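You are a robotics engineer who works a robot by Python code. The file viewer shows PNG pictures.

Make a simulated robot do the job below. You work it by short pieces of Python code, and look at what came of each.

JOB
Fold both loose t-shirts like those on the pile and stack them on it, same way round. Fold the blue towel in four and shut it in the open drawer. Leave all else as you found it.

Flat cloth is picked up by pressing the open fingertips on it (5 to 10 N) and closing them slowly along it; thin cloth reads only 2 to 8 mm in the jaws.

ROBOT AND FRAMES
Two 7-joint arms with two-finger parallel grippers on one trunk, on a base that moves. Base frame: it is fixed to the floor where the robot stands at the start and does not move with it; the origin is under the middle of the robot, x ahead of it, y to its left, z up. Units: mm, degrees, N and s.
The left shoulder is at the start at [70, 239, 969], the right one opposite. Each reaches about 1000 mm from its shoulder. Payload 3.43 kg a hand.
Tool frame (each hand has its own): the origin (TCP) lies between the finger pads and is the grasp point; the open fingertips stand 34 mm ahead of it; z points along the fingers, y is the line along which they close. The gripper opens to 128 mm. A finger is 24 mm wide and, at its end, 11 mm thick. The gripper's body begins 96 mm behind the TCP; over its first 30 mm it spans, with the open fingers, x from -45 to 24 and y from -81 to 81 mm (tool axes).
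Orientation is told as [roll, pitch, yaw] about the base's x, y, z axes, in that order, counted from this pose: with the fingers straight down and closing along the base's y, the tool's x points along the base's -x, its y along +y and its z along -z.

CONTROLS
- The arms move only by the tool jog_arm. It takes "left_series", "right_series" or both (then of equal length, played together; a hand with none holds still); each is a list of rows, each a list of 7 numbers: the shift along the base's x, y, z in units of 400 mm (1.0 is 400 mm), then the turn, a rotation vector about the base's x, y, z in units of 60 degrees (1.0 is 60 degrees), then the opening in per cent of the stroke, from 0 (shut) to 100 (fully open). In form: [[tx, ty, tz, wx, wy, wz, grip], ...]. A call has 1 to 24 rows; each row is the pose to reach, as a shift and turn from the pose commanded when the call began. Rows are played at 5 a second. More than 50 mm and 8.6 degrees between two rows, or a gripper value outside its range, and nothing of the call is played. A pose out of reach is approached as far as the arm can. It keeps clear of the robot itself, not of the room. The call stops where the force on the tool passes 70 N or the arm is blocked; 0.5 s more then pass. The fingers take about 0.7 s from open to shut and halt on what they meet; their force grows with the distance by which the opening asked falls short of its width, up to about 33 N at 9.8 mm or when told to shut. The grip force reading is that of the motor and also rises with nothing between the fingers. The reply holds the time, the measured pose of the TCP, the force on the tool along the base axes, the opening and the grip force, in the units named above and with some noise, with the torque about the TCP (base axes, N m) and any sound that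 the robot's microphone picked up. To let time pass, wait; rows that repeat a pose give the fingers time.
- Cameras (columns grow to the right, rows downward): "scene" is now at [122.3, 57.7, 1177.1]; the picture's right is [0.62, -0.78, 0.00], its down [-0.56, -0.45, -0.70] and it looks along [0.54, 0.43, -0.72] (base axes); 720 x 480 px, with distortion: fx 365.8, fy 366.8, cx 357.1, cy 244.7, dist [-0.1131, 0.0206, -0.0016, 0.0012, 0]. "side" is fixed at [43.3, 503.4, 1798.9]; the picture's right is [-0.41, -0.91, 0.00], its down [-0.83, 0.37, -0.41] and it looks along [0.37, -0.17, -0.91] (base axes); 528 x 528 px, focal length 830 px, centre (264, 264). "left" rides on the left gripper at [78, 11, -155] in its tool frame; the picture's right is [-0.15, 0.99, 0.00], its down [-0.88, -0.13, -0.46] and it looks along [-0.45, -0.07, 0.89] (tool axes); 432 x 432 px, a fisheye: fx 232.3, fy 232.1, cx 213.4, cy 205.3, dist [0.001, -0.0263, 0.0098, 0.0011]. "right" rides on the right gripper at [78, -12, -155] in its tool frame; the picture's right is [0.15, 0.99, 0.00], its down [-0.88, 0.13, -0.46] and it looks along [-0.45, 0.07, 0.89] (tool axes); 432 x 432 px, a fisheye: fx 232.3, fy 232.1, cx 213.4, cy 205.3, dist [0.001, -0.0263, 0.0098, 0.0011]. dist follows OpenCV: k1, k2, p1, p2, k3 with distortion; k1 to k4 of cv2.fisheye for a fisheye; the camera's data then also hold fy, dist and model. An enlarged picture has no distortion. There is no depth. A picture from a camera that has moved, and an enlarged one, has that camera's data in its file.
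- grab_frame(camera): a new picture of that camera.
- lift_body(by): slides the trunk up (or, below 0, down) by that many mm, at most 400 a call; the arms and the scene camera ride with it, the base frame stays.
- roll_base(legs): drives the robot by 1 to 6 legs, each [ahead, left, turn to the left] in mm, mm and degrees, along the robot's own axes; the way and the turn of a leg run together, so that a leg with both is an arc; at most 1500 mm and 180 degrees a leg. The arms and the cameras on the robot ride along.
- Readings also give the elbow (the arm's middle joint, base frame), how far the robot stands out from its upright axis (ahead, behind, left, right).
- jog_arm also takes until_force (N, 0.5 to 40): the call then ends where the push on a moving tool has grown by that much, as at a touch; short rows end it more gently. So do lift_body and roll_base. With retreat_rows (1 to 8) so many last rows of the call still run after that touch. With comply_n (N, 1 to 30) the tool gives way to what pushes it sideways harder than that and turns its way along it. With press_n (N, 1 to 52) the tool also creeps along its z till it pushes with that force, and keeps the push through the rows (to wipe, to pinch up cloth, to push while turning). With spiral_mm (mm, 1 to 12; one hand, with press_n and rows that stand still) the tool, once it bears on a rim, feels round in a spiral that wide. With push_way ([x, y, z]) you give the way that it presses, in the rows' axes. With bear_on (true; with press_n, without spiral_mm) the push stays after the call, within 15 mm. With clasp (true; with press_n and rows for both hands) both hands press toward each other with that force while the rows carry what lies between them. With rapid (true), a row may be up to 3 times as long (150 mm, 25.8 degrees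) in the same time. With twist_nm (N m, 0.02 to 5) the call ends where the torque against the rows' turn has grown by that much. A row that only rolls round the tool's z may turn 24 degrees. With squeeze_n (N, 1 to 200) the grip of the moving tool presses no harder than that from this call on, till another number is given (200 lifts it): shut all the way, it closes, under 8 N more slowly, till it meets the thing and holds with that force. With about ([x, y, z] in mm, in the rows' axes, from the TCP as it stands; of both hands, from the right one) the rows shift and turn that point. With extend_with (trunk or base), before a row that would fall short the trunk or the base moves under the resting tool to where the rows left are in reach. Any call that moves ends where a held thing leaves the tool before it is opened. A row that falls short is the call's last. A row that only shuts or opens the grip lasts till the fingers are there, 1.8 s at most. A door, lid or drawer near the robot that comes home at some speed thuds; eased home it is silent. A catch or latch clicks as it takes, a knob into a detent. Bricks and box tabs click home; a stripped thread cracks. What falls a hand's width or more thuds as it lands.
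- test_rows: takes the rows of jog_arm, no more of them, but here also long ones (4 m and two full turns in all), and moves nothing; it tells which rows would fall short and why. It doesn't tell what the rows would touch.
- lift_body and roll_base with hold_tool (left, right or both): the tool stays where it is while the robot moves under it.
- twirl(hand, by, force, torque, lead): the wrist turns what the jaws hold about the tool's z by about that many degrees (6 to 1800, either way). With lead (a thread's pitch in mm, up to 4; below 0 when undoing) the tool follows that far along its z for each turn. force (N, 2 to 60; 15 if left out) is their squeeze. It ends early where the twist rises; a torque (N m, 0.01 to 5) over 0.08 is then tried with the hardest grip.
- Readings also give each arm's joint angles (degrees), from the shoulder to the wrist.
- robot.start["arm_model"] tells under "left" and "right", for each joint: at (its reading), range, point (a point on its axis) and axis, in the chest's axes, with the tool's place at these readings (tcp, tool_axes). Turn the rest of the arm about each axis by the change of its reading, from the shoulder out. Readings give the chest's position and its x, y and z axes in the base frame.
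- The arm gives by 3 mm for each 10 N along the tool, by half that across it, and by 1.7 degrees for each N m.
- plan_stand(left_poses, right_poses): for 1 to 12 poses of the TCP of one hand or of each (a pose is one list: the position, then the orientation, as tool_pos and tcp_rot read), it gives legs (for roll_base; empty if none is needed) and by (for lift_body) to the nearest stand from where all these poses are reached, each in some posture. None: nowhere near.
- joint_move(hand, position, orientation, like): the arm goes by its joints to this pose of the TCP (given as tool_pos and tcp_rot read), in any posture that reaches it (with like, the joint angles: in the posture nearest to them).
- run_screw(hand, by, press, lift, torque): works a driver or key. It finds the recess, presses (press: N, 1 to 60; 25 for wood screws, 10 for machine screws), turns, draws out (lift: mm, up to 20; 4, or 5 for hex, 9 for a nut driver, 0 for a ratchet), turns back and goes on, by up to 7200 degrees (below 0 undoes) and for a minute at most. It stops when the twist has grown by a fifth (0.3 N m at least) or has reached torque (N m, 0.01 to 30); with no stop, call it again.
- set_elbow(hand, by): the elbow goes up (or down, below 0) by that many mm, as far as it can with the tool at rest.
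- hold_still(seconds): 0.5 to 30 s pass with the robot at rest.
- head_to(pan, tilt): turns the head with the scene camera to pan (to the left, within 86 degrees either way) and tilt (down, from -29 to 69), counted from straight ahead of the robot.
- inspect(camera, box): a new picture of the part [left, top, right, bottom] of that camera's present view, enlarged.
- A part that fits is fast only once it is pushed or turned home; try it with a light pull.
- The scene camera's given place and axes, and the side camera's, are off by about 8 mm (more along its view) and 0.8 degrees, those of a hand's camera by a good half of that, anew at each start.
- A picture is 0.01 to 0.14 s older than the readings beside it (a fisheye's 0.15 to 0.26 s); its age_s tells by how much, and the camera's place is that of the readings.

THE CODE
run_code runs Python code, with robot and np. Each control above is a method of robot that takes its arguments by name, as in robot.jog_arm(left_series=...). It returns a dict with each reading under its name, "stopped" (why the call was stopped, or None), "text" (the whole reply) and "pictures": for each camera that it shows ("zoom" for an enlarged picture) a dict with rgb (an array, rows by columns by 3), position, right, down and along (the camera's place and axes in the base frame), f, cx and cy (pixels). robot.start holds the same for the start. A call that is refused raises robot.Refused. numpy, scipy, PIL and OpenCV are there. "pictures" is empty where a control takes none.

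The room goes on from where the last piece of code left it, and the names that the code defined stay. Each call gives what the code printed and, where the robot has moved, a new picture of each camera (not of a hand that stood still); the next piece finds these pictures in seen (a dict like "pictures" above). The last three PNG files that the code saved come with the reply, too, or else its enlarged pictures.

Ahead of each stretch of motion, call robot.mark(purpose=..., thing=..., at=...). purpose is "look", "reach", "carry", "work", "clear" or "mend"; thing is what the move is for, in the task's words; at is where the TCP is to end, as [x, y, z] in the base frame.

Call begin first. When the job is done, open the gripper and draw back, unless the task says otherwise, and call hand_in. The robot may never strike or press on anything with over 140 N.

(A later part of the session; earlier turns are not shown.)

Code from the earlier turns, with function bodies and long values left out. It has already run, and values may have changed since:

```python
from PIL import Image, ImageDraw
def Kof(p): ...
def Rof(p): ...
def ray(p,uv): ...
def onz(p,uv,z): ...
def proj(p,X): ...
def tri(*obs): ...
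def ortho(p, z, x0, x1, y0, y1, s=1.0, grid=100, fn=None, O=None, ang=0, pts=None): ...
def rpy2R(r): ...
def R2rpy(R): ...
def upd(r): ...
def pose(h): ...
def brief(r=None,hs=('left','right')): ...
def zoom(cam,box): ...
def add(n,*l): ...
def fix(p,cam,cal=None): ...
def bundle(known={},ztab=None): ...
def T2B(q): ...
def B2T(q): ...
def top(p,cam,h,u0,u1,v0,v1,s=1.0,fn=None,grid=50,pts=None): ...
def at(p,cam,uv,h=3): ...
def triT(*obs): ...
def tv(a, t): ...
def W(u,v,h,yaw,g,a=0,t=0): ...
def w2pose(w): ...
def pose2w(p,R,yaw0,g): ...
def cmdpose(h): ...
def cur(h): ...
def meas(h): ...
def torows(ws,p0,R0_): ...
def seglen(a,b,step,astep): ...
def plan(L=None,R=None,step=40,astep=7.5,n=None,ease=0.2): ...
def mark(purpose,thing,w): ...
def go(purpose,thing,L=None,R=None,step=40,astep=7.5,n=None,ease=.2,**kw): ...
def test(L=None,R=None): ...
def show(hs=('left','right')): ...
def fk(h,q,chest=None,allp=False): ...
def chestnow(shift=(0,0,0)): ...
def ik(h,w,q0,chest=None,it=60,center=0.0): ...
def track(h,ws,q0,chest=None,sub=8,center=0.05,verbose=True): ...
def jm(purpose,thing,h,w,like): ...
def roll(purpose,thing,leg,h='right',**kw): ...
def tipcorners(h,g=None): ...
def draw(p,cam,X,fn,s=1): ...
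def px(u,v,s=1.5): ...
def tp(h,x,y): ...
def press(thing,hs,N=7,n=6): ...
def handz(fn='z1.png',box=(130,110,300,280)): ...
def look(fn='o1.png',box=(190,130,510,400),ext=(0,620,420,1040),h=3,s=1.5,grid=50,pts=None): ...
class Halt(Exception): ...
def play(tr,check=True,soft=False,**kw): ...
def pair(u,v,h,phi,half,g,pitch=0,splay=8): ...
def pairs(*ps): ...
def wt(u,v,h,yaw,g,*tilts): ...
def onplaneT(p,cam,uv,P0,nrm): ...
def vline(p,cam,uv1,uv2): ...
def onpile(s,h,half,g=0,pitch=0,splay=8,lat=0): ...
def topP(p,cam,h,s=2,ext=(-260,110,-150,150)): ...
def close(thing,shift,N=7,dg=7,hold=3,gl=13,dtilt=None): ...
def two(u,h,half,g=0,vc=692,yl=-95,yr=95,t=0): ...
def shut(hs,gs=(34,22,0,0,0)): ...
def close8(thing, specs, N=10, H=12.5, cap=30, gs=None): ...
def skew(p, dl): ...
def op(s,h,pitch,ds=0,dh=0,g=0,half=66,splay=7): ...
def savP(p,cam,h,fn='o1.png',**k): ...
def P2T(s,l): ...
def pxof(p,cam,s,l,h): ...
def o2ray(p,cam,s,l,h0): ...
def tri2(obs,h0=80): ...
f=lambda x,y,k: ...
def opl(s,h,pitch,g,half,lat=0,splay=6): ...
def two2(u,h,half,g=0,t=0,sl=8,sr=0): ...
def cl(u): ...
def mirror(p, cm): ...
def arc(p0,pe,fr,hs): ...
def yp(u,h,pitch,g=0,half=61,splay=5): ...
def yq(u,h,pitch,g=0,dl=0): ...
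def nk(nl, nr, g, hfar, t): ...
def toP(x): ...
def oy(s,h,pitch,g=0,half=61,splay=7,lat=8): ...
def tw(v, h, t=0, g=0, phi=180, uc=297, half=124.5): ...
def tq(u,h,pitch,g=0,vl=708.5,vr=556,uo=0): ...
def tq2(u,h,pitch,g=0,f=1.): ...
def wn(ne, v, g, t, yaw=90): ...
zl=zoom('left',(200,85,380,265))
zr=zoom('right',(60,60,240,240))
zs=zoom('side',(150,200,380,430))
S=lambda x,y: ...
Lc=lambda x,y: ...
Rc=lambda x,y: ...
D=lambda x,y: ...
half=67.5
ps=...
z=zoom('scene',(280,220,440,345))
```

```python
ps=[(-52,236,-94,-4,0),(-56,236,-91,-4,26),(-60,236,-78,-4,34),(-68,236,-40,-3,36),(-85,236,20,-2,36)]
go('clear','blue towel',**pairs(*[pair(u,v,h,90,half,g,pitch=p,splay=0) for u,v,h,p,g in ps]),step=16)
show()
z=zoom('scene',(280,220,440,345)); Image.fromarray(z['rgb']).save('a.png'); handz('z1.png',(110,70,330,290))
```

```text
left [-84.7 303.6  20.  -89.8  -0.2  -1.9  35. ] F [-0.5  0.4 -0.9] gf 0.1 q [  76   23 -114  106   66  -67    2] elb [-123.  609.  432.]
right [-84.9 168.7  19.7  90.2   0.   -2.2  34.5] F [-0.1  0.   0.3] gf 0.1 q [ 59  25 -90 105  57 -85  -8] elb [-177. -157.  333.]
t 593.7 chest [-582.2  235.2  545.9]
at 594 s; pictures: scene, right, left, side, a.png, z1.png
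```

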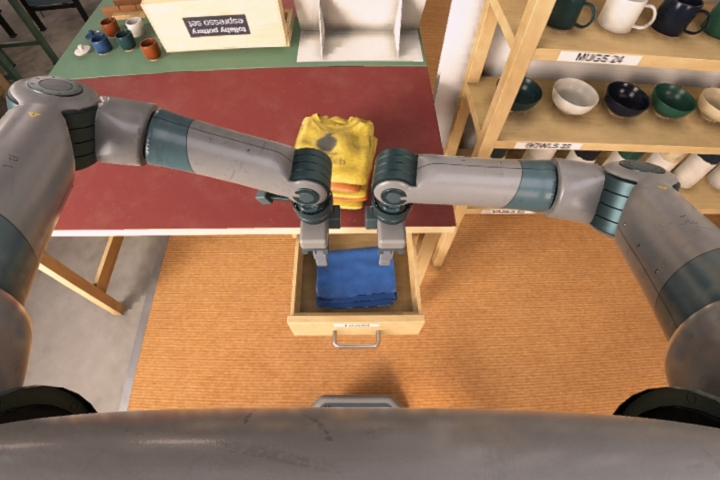

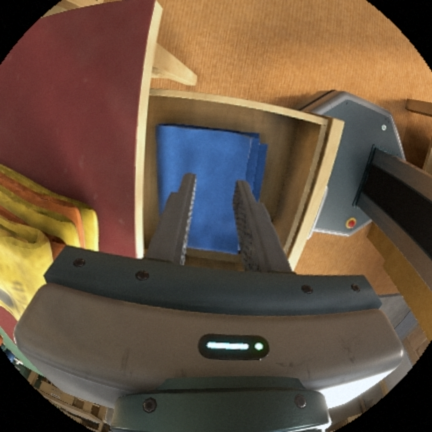

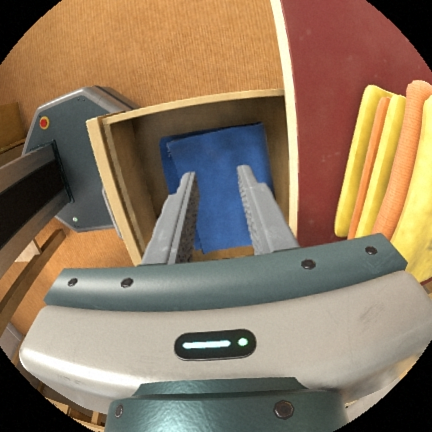

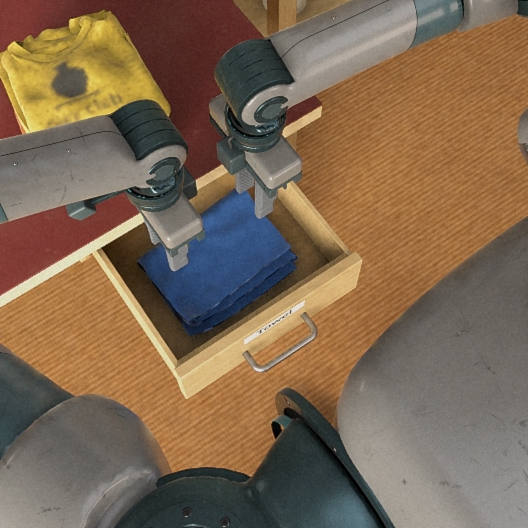

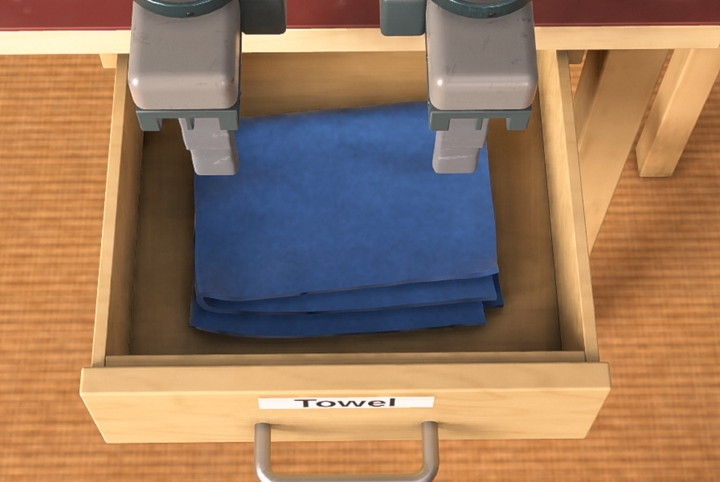

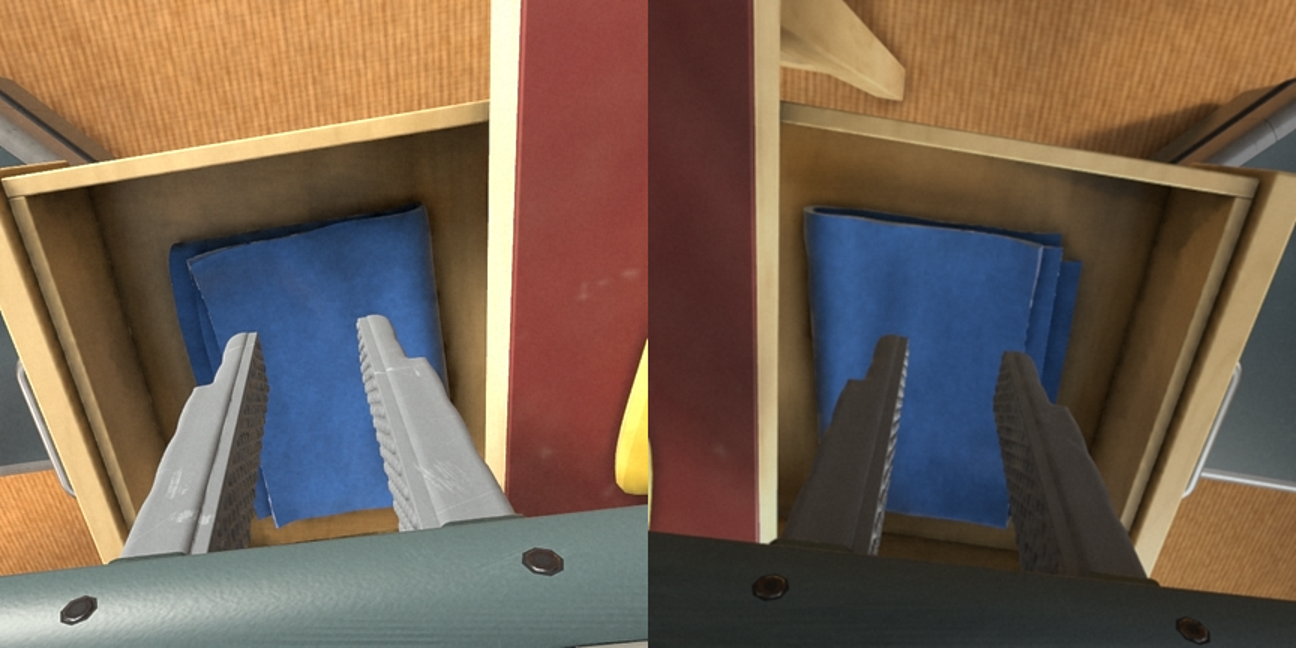

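```python
zr=zoom('right',(140,100,340,300)); zl=zoom('left',(80,90,280,290)); zh=zoom('scene',(320,310,395,360))
Image.fromarray(zr['rgb']).resize((864,864),Image.BICUBIC).save('c.png'); Image.fromarray(zl['rgb']).resize((864,864),Image.BICUBIC).save('b.png'); Image.fromarray(zh['rgb']).save('d.png')
```

```text
at 594 s; pictures: c.png, b.png, d.png
```

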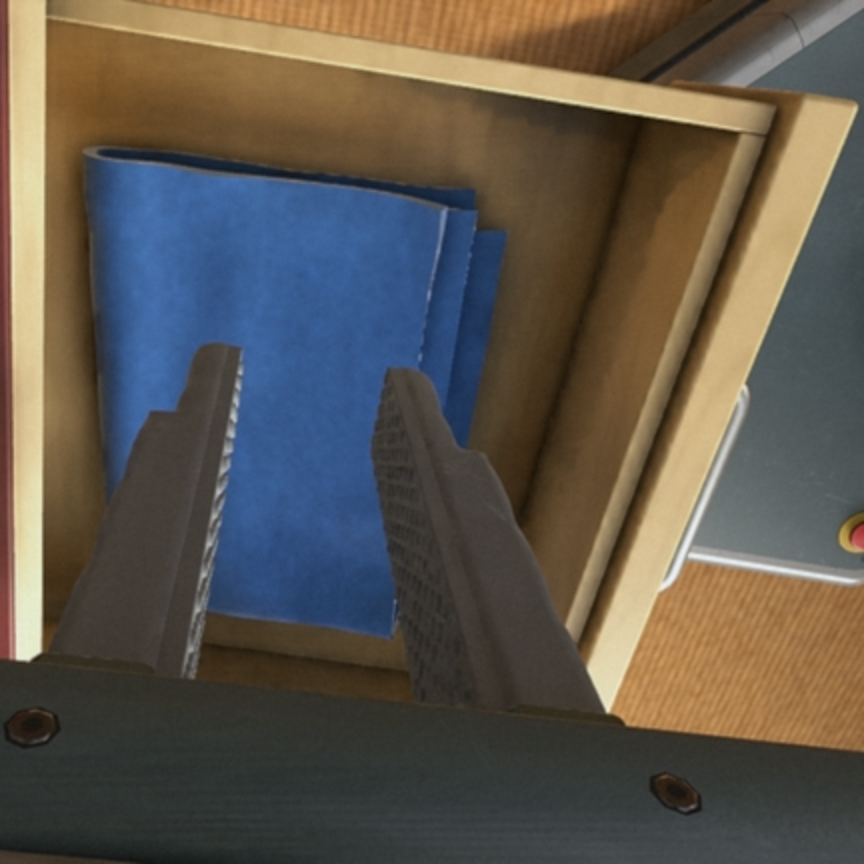

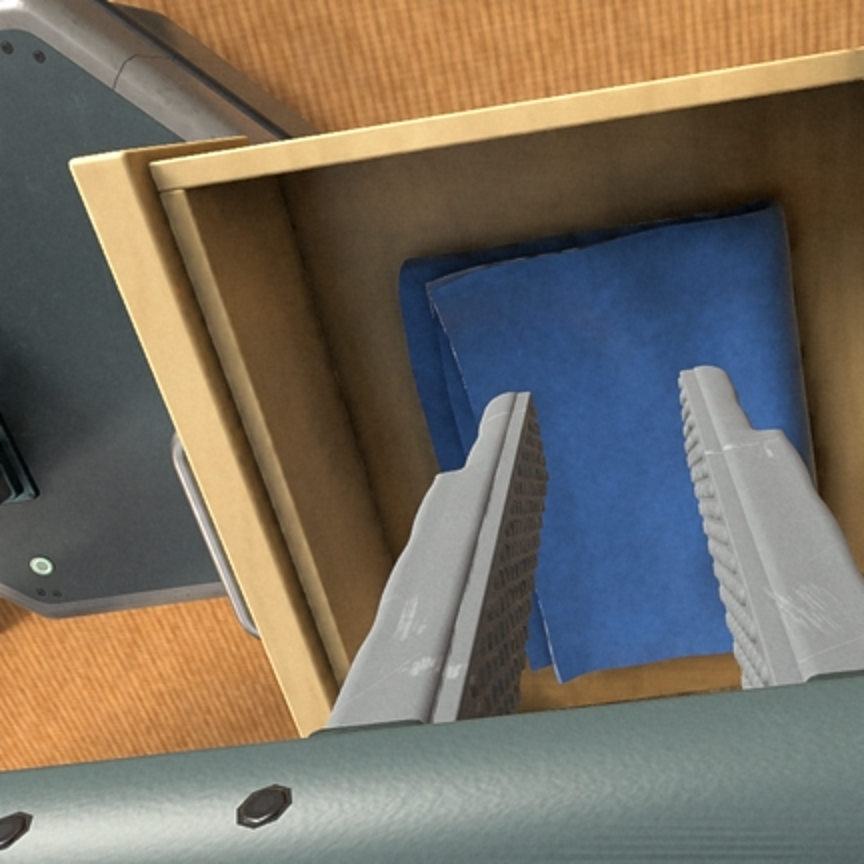

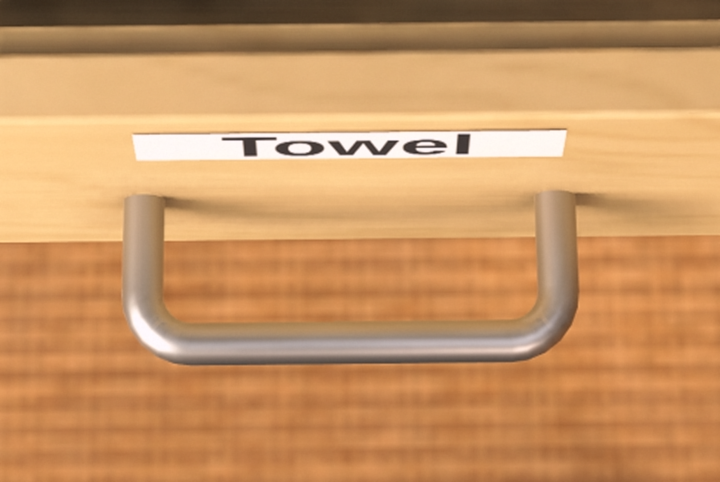

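```python
Z_=lambda x,y:(z,'scene',(x,y)); Lc=lambda x,y:(zl,'left',(x/2,y/2)); Rc=lambda x,y:(zr,'right',(x/2,y/2))
print('L1 R',triT(Z_(498,272),Rc(446,208),Lc(561,683)))
print('L2 R',triT(Z_(497,299),Rc(477,211)))
print('L3 R',triT(Z_(485,324),Rc(506,230)))
print('L4 R',triT(Z_(504,306),Rc(475,190)))
print('L12 L',triT(Z_(197,297),Lc(427,284),Rc(391,638)))
print('L34 L',triT(Z_(190,324),Lc(402,263)))
print('spine',at(zr,'right',(86/2,150/2),-112).round(0),at(zl,'left',(779/2,204/2),-112).round(0))
for h in (-85,-95,-105,-115): print(h,'bar',at(zh,'scene',(350,343),h).round(0),at(zr,'right',(712/2,485/2),h).round(0),at(zl,'left',(210/2,537/2),h).round(0),'roots',at(zh,'scene',(144,201),h).round(0),at(zh,'scene',(555,197),h).round(0))
print('panel top',triT(Rc(856,101),Z_(611,386)),triT(Lc(71,160),Z_(80,392)))
```

```text
L1 R (array([-126.6,  134.9,  -95. ]), [1.1, 0.4, 0.9])
L2 R (array([-140.1,  136. , -109.2]), [0.3, 0.3])
L3 R (array([-154. ,  143. , -117.3]), [0.4, 0.4])
L4 R (array([-139.9,  130.2, -122. ]), [0.3, 0.3])
L12 L (array([-143.8,  324.1,  -93.2]), [0.7, 0.4, 0.6])
L34 L (array([-155. ,  330.1, -109.6]), [0.0, 0.0])
spine [   6.  137. -112.] [ -12.  330. -112.]
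-85 bar [-261.  233.  -85.] [-252.  221.  -85.] [-253.  240.  -85.] roots [-227.  281.  -85.] [-227.  183.  -85.]
-95 bar [-259.  233.  -95.] [-258.  226.  -95.] [-259.  235.  -95.] roots [-224.  282.  -95.] [-224.  183.  -95.]
-105 bar [-256.  233. -105.] [-264.  230. -105.] [-265.  230. -105.] roots [-221.  283. -105.] [-221.  182. -105.]
-115 bar [-254.  233. -115.] [-270.  234. -115.] [-271.  226. -115.] roots [-218.  283. -115.] [-218.  181. -115.]
panel top (array([-219.8,   82.5,  -38.9]), [0.2, 0.2]) (array([-220.9,  381.5,  -37.5]), [0.2, 0.2])
at 594 s; pictures: none, as the robot has not moved
```

```python
R=[W(-190,196,28,90,20,0,6),W(-275,224,-5,90,0,0,13),W(-304,232,-80,90,0,0,19),W(-292,233,-130,90,0,0,20)]
L=[W(-150,360,50,-90,50,0,2),W(-195,420,65,-90,70,0,2),W(-222,460,70,-90,80,0,2),W(-230,472,70,-90,80,0,2)]
go('reach','drawer',L=L,R=R,step=30)
show()
zr=zoom('right',(120,90,320,290)); Image.fromarray(zr['rgb']).resize((864,864),Image.BICUBIC).save('c.png')
```

```text
left [-229.7  471.7   69.3  -89.9   -0.2   -1.9   80. ] F [0.2 0.6 0. ] gf 0.1 q [  78   50 -122  139   51  -71    8] elb [-228.  783.  466.]
right [-291.9  233.6 -129.9   90.     0.1  -19.8    0. ] F [-1.2  0.7  1.3] gf 23.8 q [  38   13 -116  110   11  -90   25] elb [-270.  -76.  199.]
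t 597.8 chest [-583.9  236.6  544.9]
at 598 s; pictures: scene, right, left, side, c.png
```

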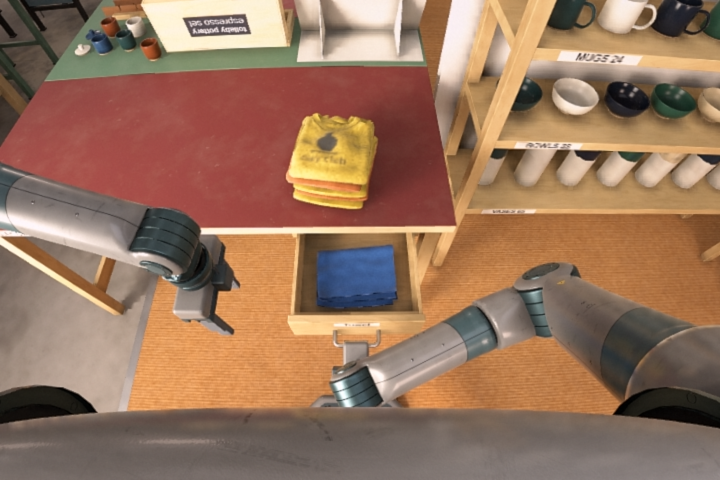

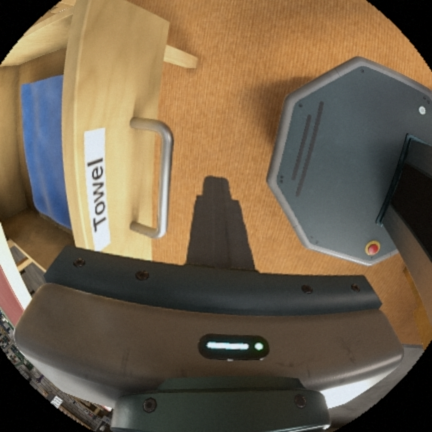

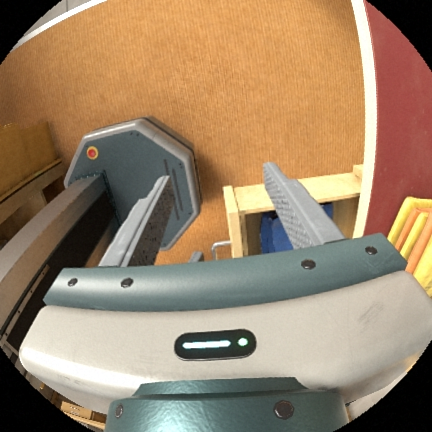

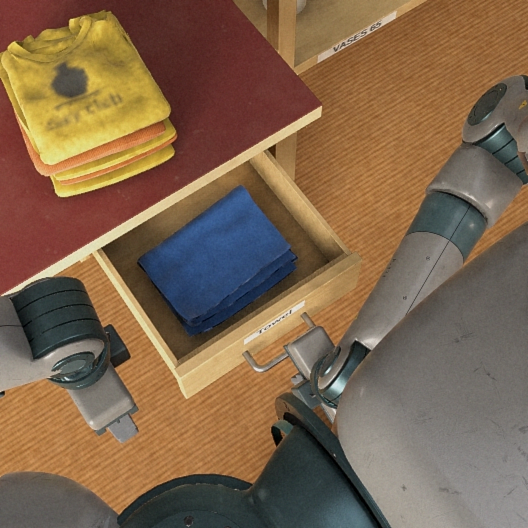

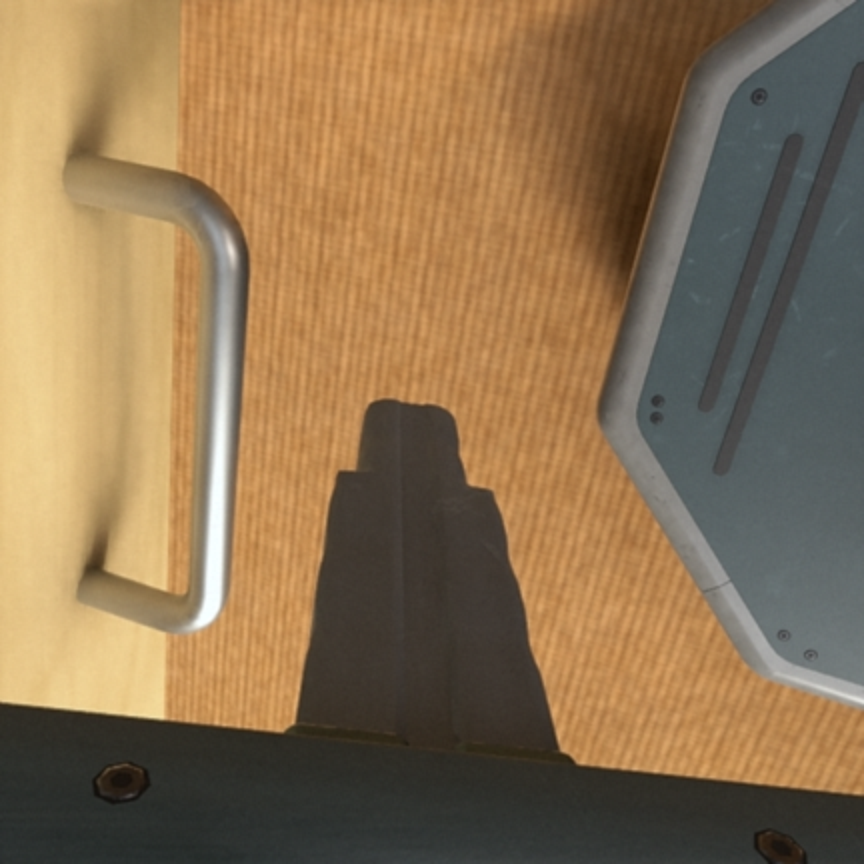

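```python
print(at(zr,'right',(218/2,420/2),-96).round(1))
go('work','drawer',R=[W(-100,233,-130,90,0,0,20)],step=18)
show()
```

```text
[-260.6  224.1  -96. ]
left [-229.9  471.7   69.3  -89.9   -0.2   -1.9   80. ] F [ 0.1  0.5 -0.5] gf 0.1 q [  78   50 -122  139   51  -71    8] elb [-228.  783.  466.]
right [-103.8  234.5 -131.    90.3    0.1  -19.7    0. ] F [-8.1  0.9  0.8] gf 23.5 q [  50   13 -108   92   26  -72   10] elb [-205.  -76.  258.]
t 600.8 chest [-584.   236.7  545.7]
at 601 s; pictures: scene, right, side
```

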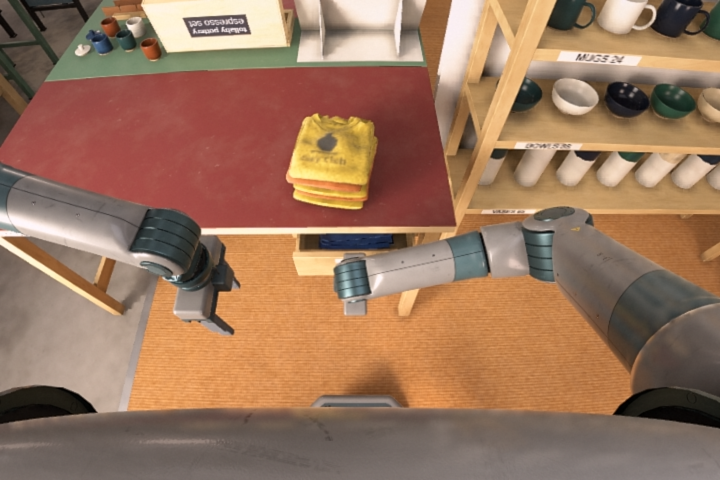

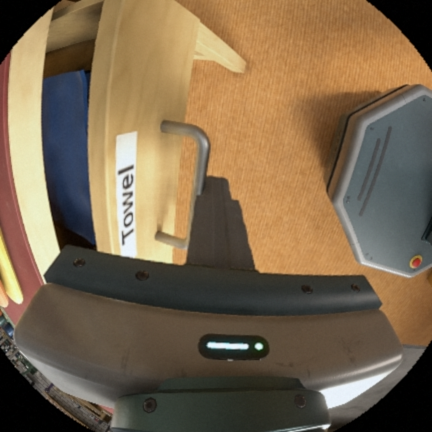

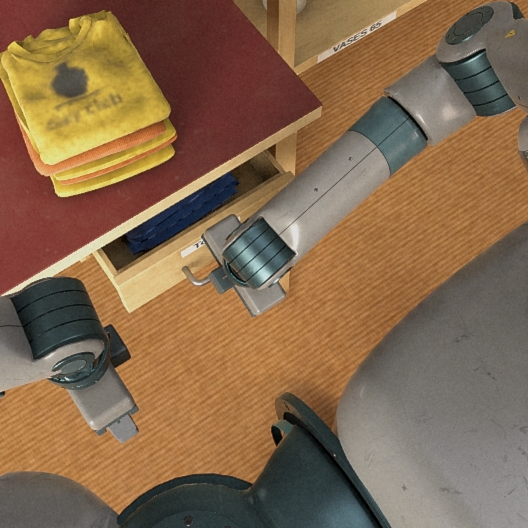

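```python
r=go('work','drawer',R=[W(-30,233,-130,90,0,0,20)],n=15,ease=.1,soft=True,until_force=12)
print(r['text'][-900:]); show()
zr=zoom('right',(20,10,260,250)); Image.fromarray(zr['rgb']).resize((864,864),Image.BICUBIC).save('c.png')
zs=zoom('side',(70,100,330,360)); Image.fromarray(zs['rgb']).resize((900,900),Image.BICUBIC).save('d.png')
```

```text
882.8]
left_tcp_rot: [1.9, -0.2, -79.1]
left_wrist_force: [-0.2, 0.4, -0.1]
left_moment: [-0.06, -0.04, -0.02]
left_grip_width: 80.0
left_gripper_force: 0.2
left_joint angles: [78.5, 50.3, -121.5, 138.8, 50.8, -71.1, 8.4]
left_elbow: [298.0, 876.0, 1245.0]
right_tool_pos: [583.0, 372.2, 680.6]
right_tcp_rot: [-19.6, 0.0, 101.1]
right_wrist_force: [-8.9, 3.7, -4.4]
right_moment: [-0.15, -0.04, 0.06]
right_grip_width: 0.0
right_gripper_force: 23.3
right_joint angles: [52.9, 11.3, -105.7, 81.8, 32.1, -64.9, 2.3]
right_elbow: [498.0, 55.0, 1057.0]
right joints allow a turn about the tool's z of: [230.0, -200.0]
trunk travel left (down, up): [-801.0, 139.0]
robot x, y, heading: [47.4, 267.6, 10.5]
stands out: [580.0, 300.0, 640.0, 370.0]
chest position: [51.5, 273.1, 1324.6]
chest axes: [[0.9837, 0.1797, -0.0035], [-0.1797, 0.9837, -0.0017], [0.0031, 0.0022, 1.0]]
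head pan, tilt: [-0.1, 59.9]
left [-229.6  472.    69.2  -89.9   -0.2   -1.9   80. ] F [-0.1  0.4 -0.1] gf 0.2 q [  78   50 -122  139   51  -71    8] elb [-228.  783.  465.]
right [ -31.1  234.7 -131.    90.2    0.1  -19.6    0. ] F [-8.   5.3 -4.4] gf 23.3 q [  53   11 -106   82   32  -65    2] elb [-186.  -61.  277.]
t 604.3 chest [-583.2  237.4  545. ]
at 604 s; pictures: scene, right, side, c.png, d.png
```

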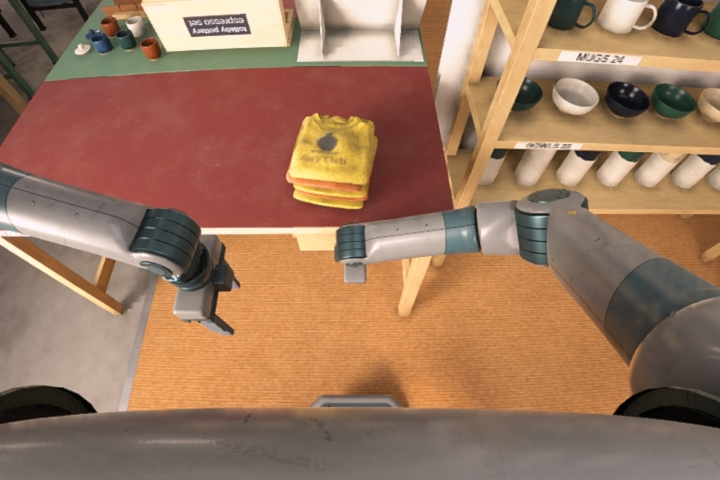

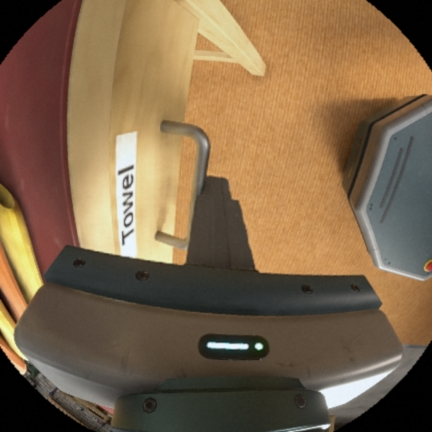

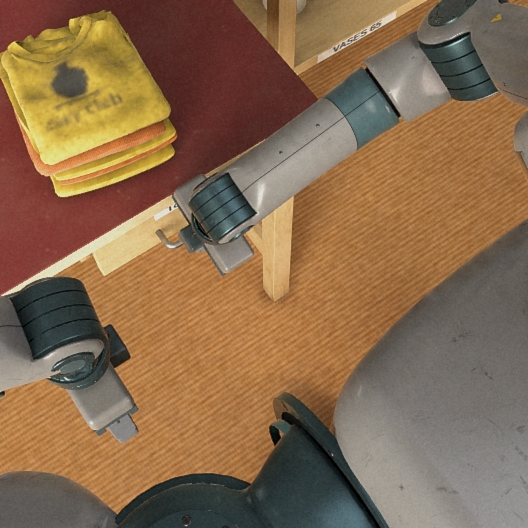

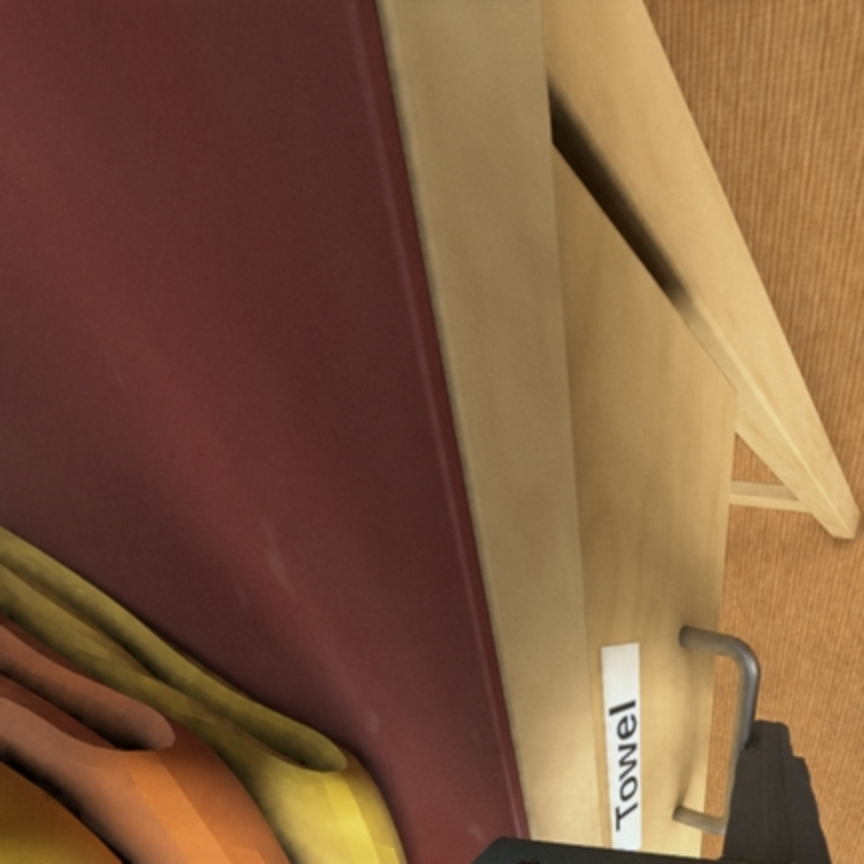

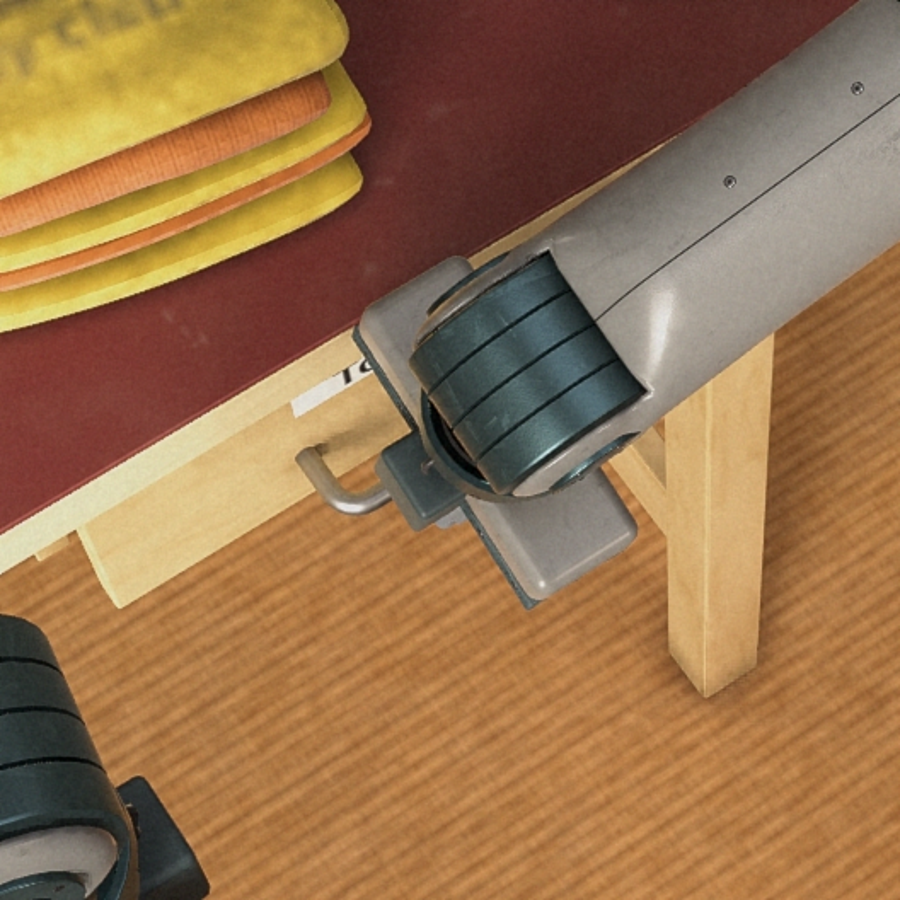

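```python
r=go('work','drawer',R=[W(-12,233,-130,90,0,0,21)],n=6,ease=.1,soft=True,until_force=10)
print(r['text'][:500]); show()
zr=zoom('right',(20,10,260,250)); Image.fromarray(zr['rgb']).resize((864,864),Image.BICUBIC).save('c.png')
zs=zoom('side',(70,180,200,310)); Image.fromarray(zs['rgb']).resize((900,900),Image.BICUBIC).save('d.png')
```

```text
STOPPED stopped in row 5 (right hand): the force on the tool changed by as much as was asked; the commanded pose now lies on the row's line, as far along as the tool got []
t: 605.7
left_tool_pos: [354.3, 569.3, 882.7]
left_tcp_rot: [1.9, -0.2, -79.1]
left_wrist_force: [-0.3, 0.4, -0.2]
left_moment: [-0.08, -0.04, -0.02]
left_grip_width: 80.0
left_gripper_force: 0.0
left_joint angles: [78.5, 50.3, -121.5, 138.7, 50.9, -71.0, 8.3]
left_elbow: [299.0, 876.0, 1245.0]
right_tool_pos: [586.6, 372.9, 680.5]
right_tcp_rot: [-19.9, 0.0, 101.2]
right_wrist_force: [-6.1, 0.4, 2.5]
right_moment: [-0.02, -0.13, 0.01]
right_grip_width: 0.0
right_gripper_force: 23.1
right_joint 
left [-228.9  471.2   69.1  -89.9   -0.2   -1.9   80. ] F [-0.2  0.4 -0.2] gf 0.0 q [  78   50 -122  139   51  -71    8] elb [-227.  783.  465.]
right [ -27.3  234.7 -131.1   90.3    0.1  -19.9    0. ] F [-5.9  1.5  2.5] gf 23.1 q [  53   11 -106   81   32  -65    2] elb [-186.  -60.  276.]
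t 605.7 chest [-583.   236.6  545.2]
heard: thud
at 606 s; pictures: scene, right, side, c.png, d.png
```

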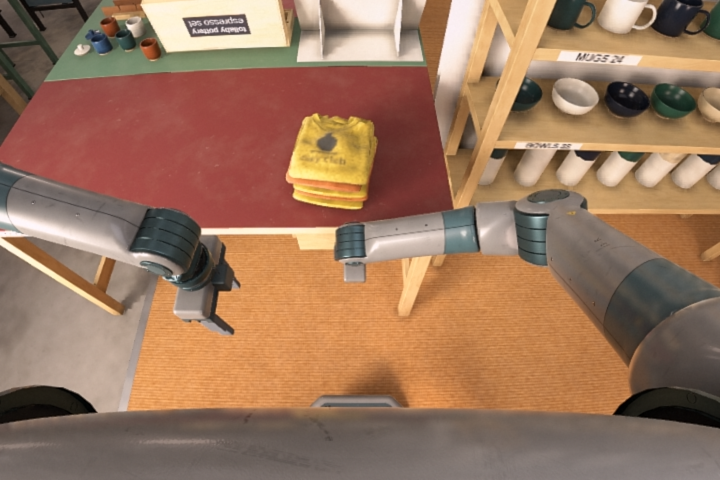

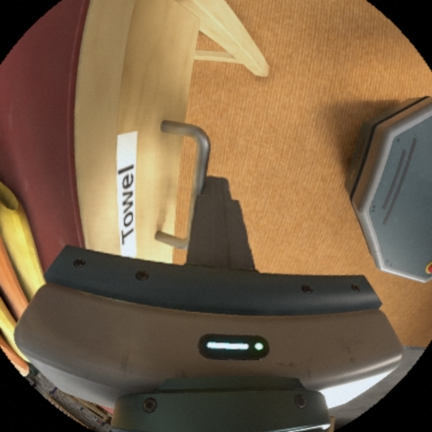

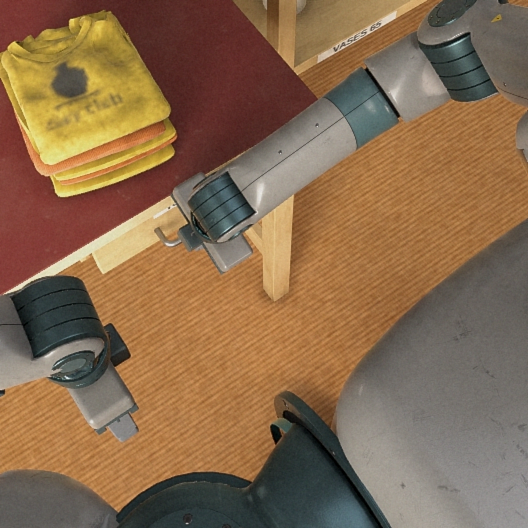

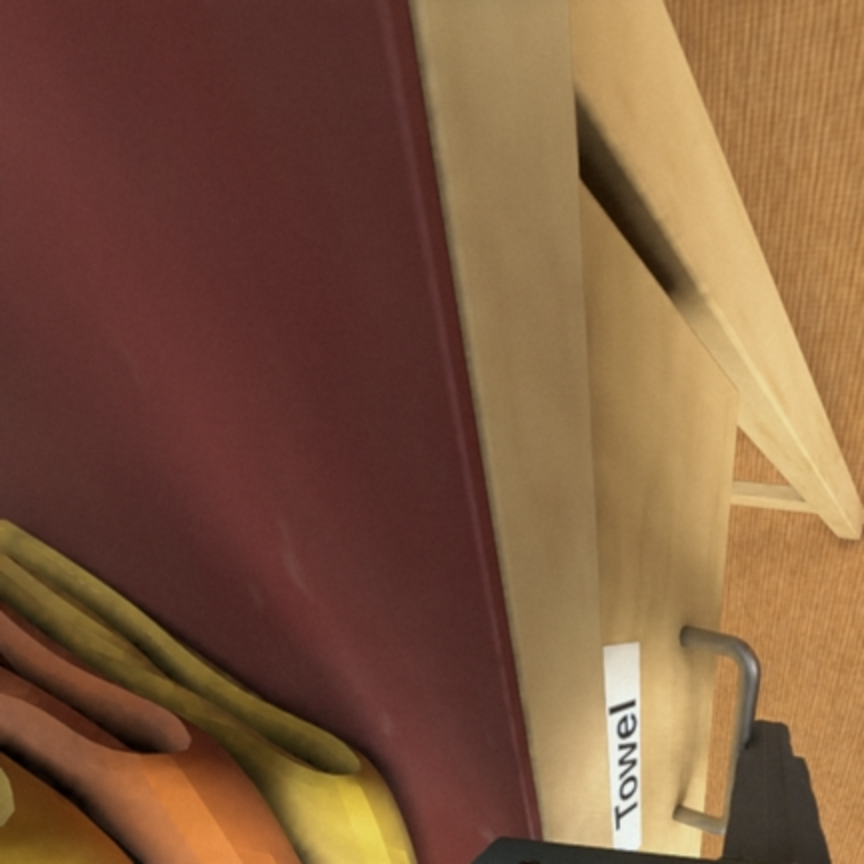

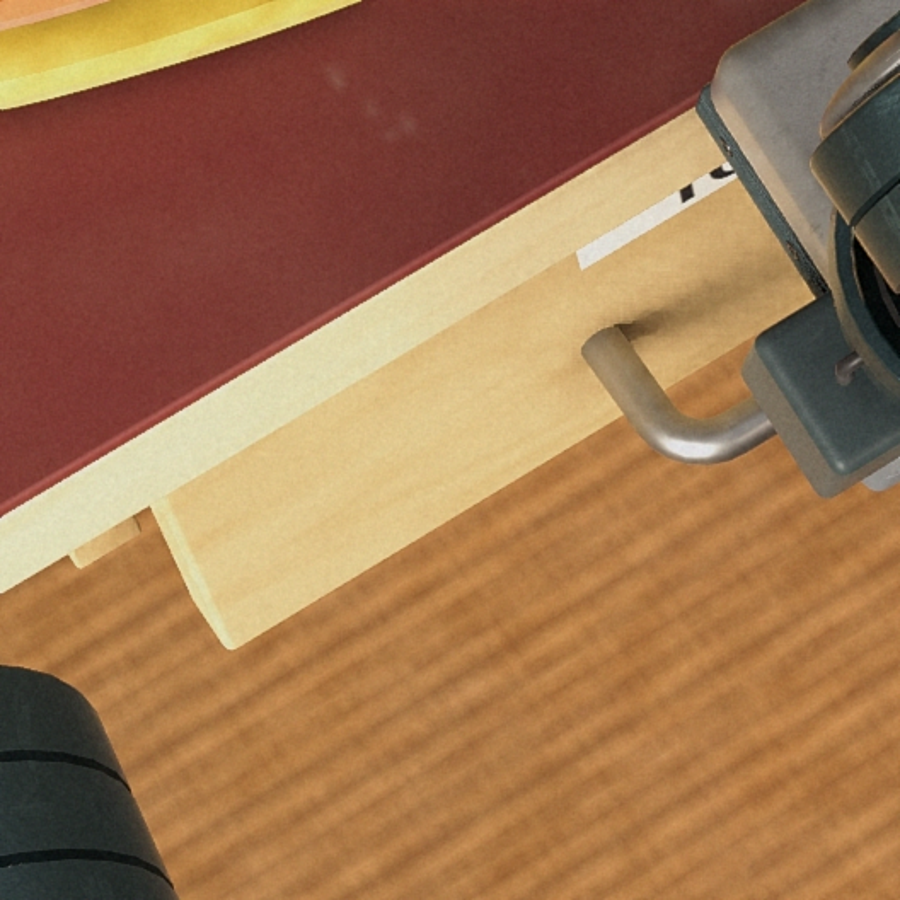

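```python
go('clear','drawer',R=[W(-75,232,-124,90,0,0,19),W(-150,190,-70,90,40,0,12),W(-215,90,20,90,80,0,4),W(-230,40,55,90,80,0,2)],step=32)
show()
z=zoom('scene',(250,95,470,330)); Image.fromarray(z['rgb']).resize((1080,723),Image.BICUBIC).save('a.png')
zs=zoom('side',(0,0,340,340)); Image.fromarray(zs['rgb']).resize((1000,1000),Image.BICUBIC).save('d.png')
zt=zoom('scene',(275,105,395,215)); Image.fromarray(zt['rgb']).resize((1080,723),Image.BICUBIC).save('b.png')
```

```text
left [-229.7  471.    69.4  -90.    -0.1   -1.9   80. ] F [-0.1  0.5 -0.4] gf 0.0 q [  78   50 -122  139   51  -71    8] elb [-227.  784.  465.]
right [-229.6   39.9   56.1   89.7    0.1   -2.3   80.8] F [-0.3  0.2  0.4] gf 0.0 q [  62   46 -103  136   50  -83    5] elb [-241. -293.  386.]
t 609.1 chest [-583.6  235.3  544.9]
at 609 s; pictures: scene, right, side, a.png, d.png, b.png
```

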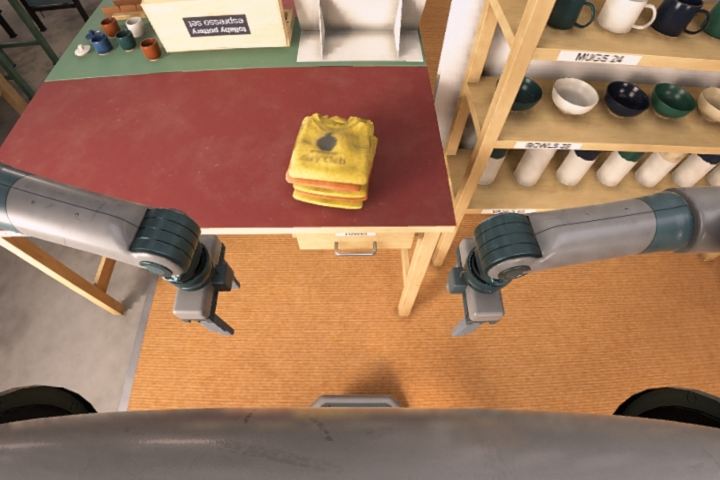

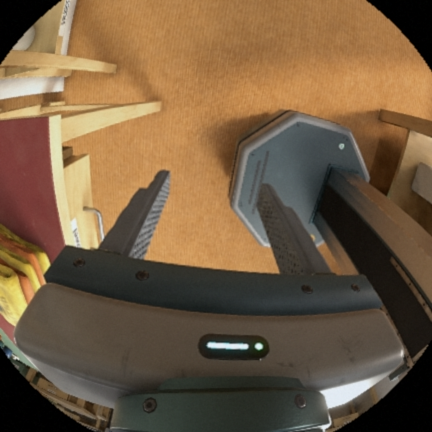

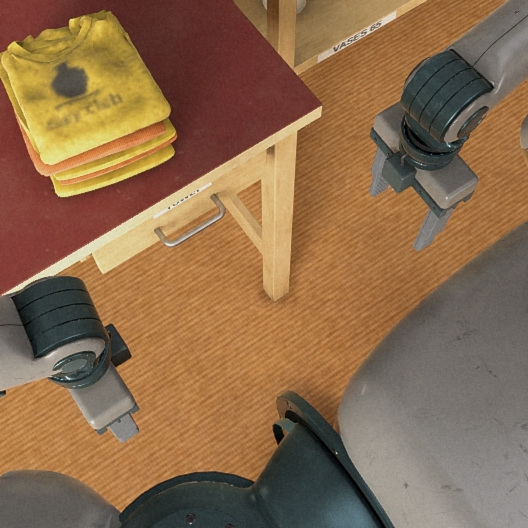

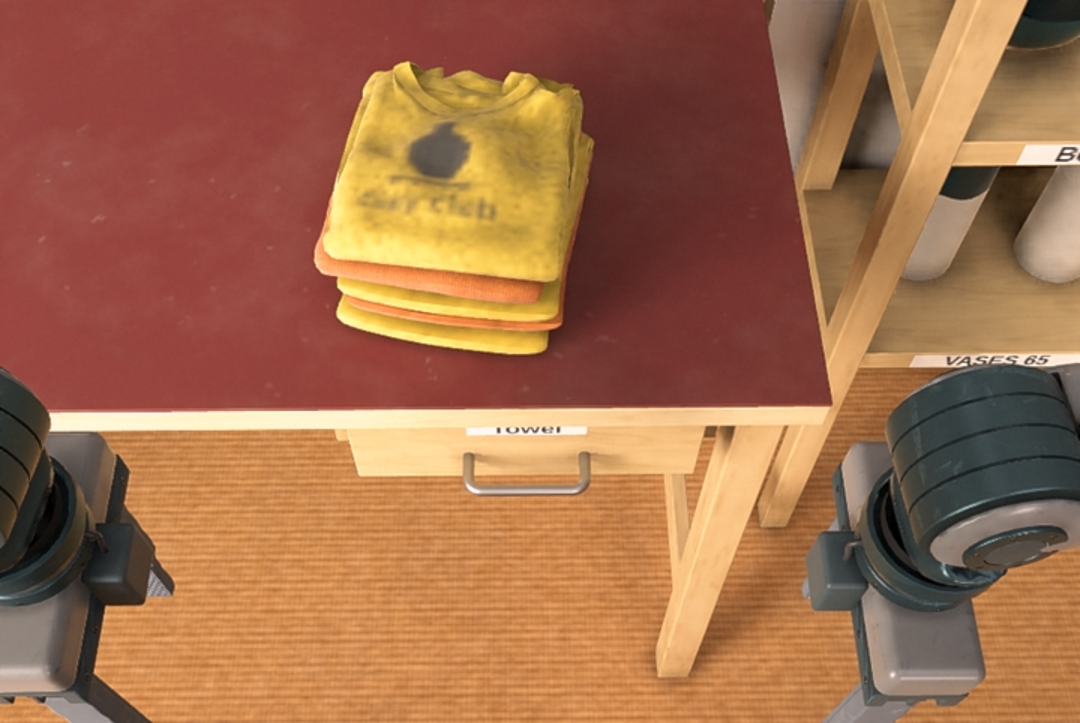

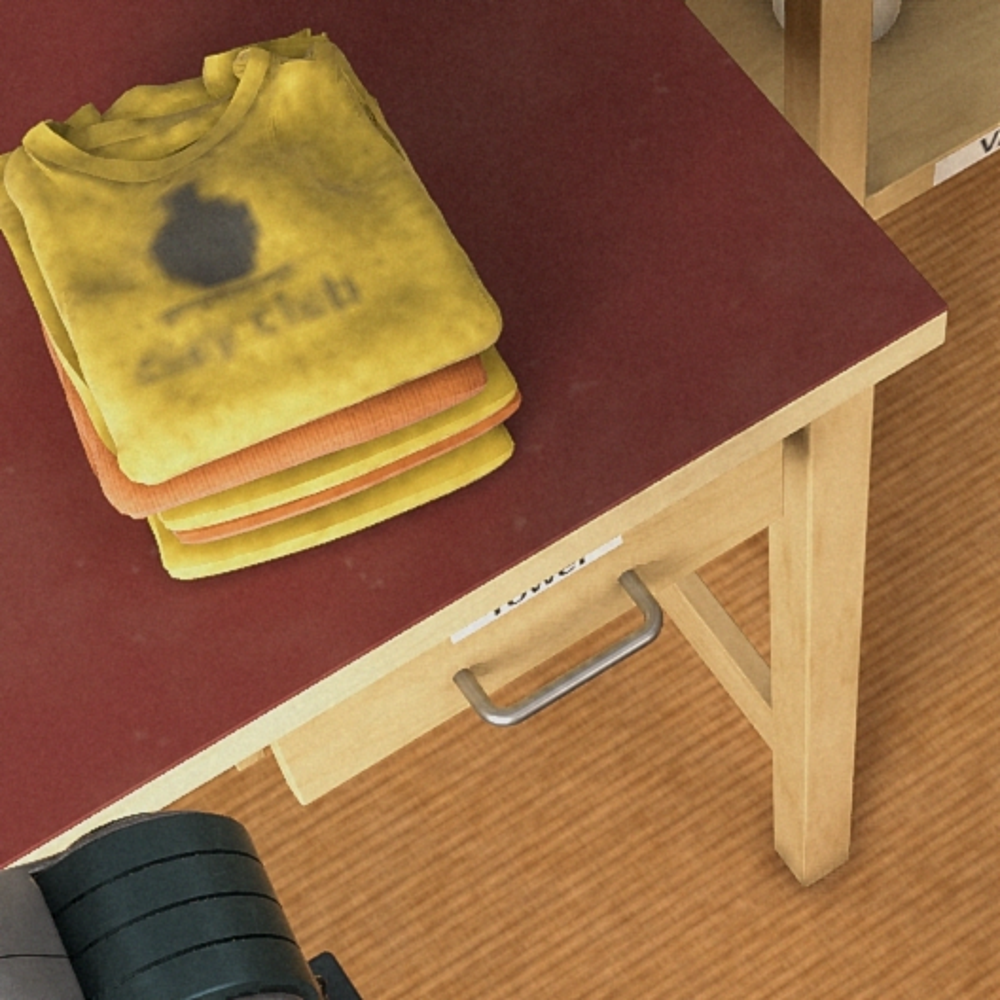

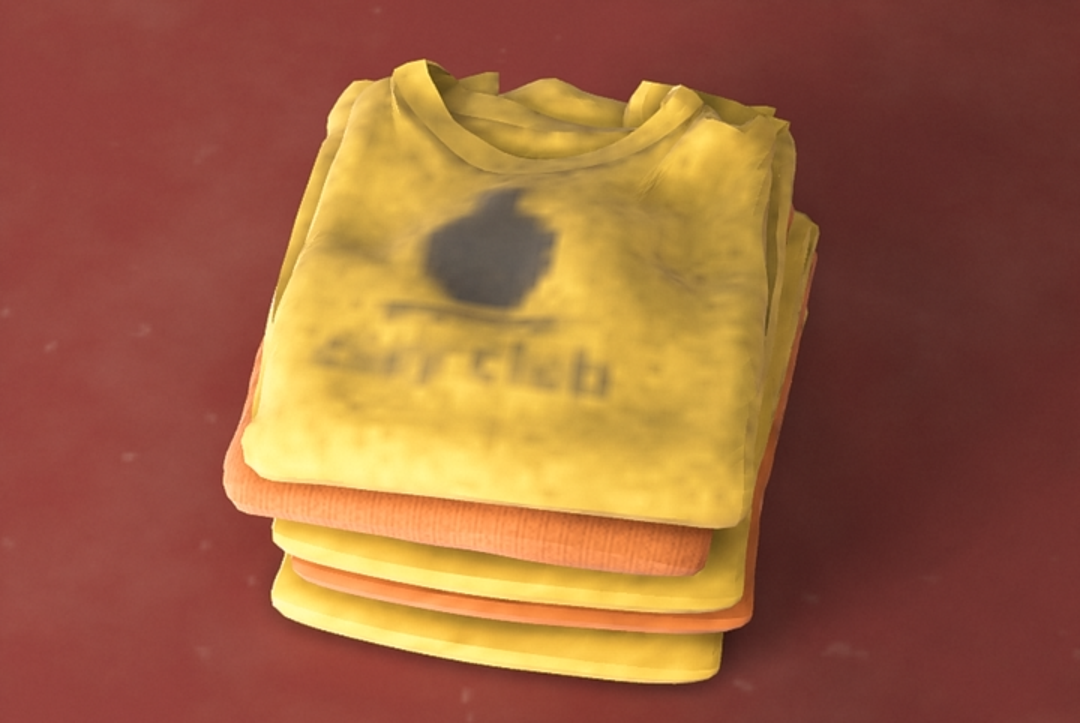

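```python
zs=zoom('side',(70,180,200,310))
a_=robot.start['pictures']['scene']['rgb']; b_=zoom('scene',(0,0,480,160))['rgb']
Image.fromarray(np.concatenate([a_,b_],0)).save('a.png')
Image.fromarray(zs['rgb']).resize((900,900),Image.BICUBIC).save('d.png')
```

```text
at 609 s; pictures: a.png, d.png
```

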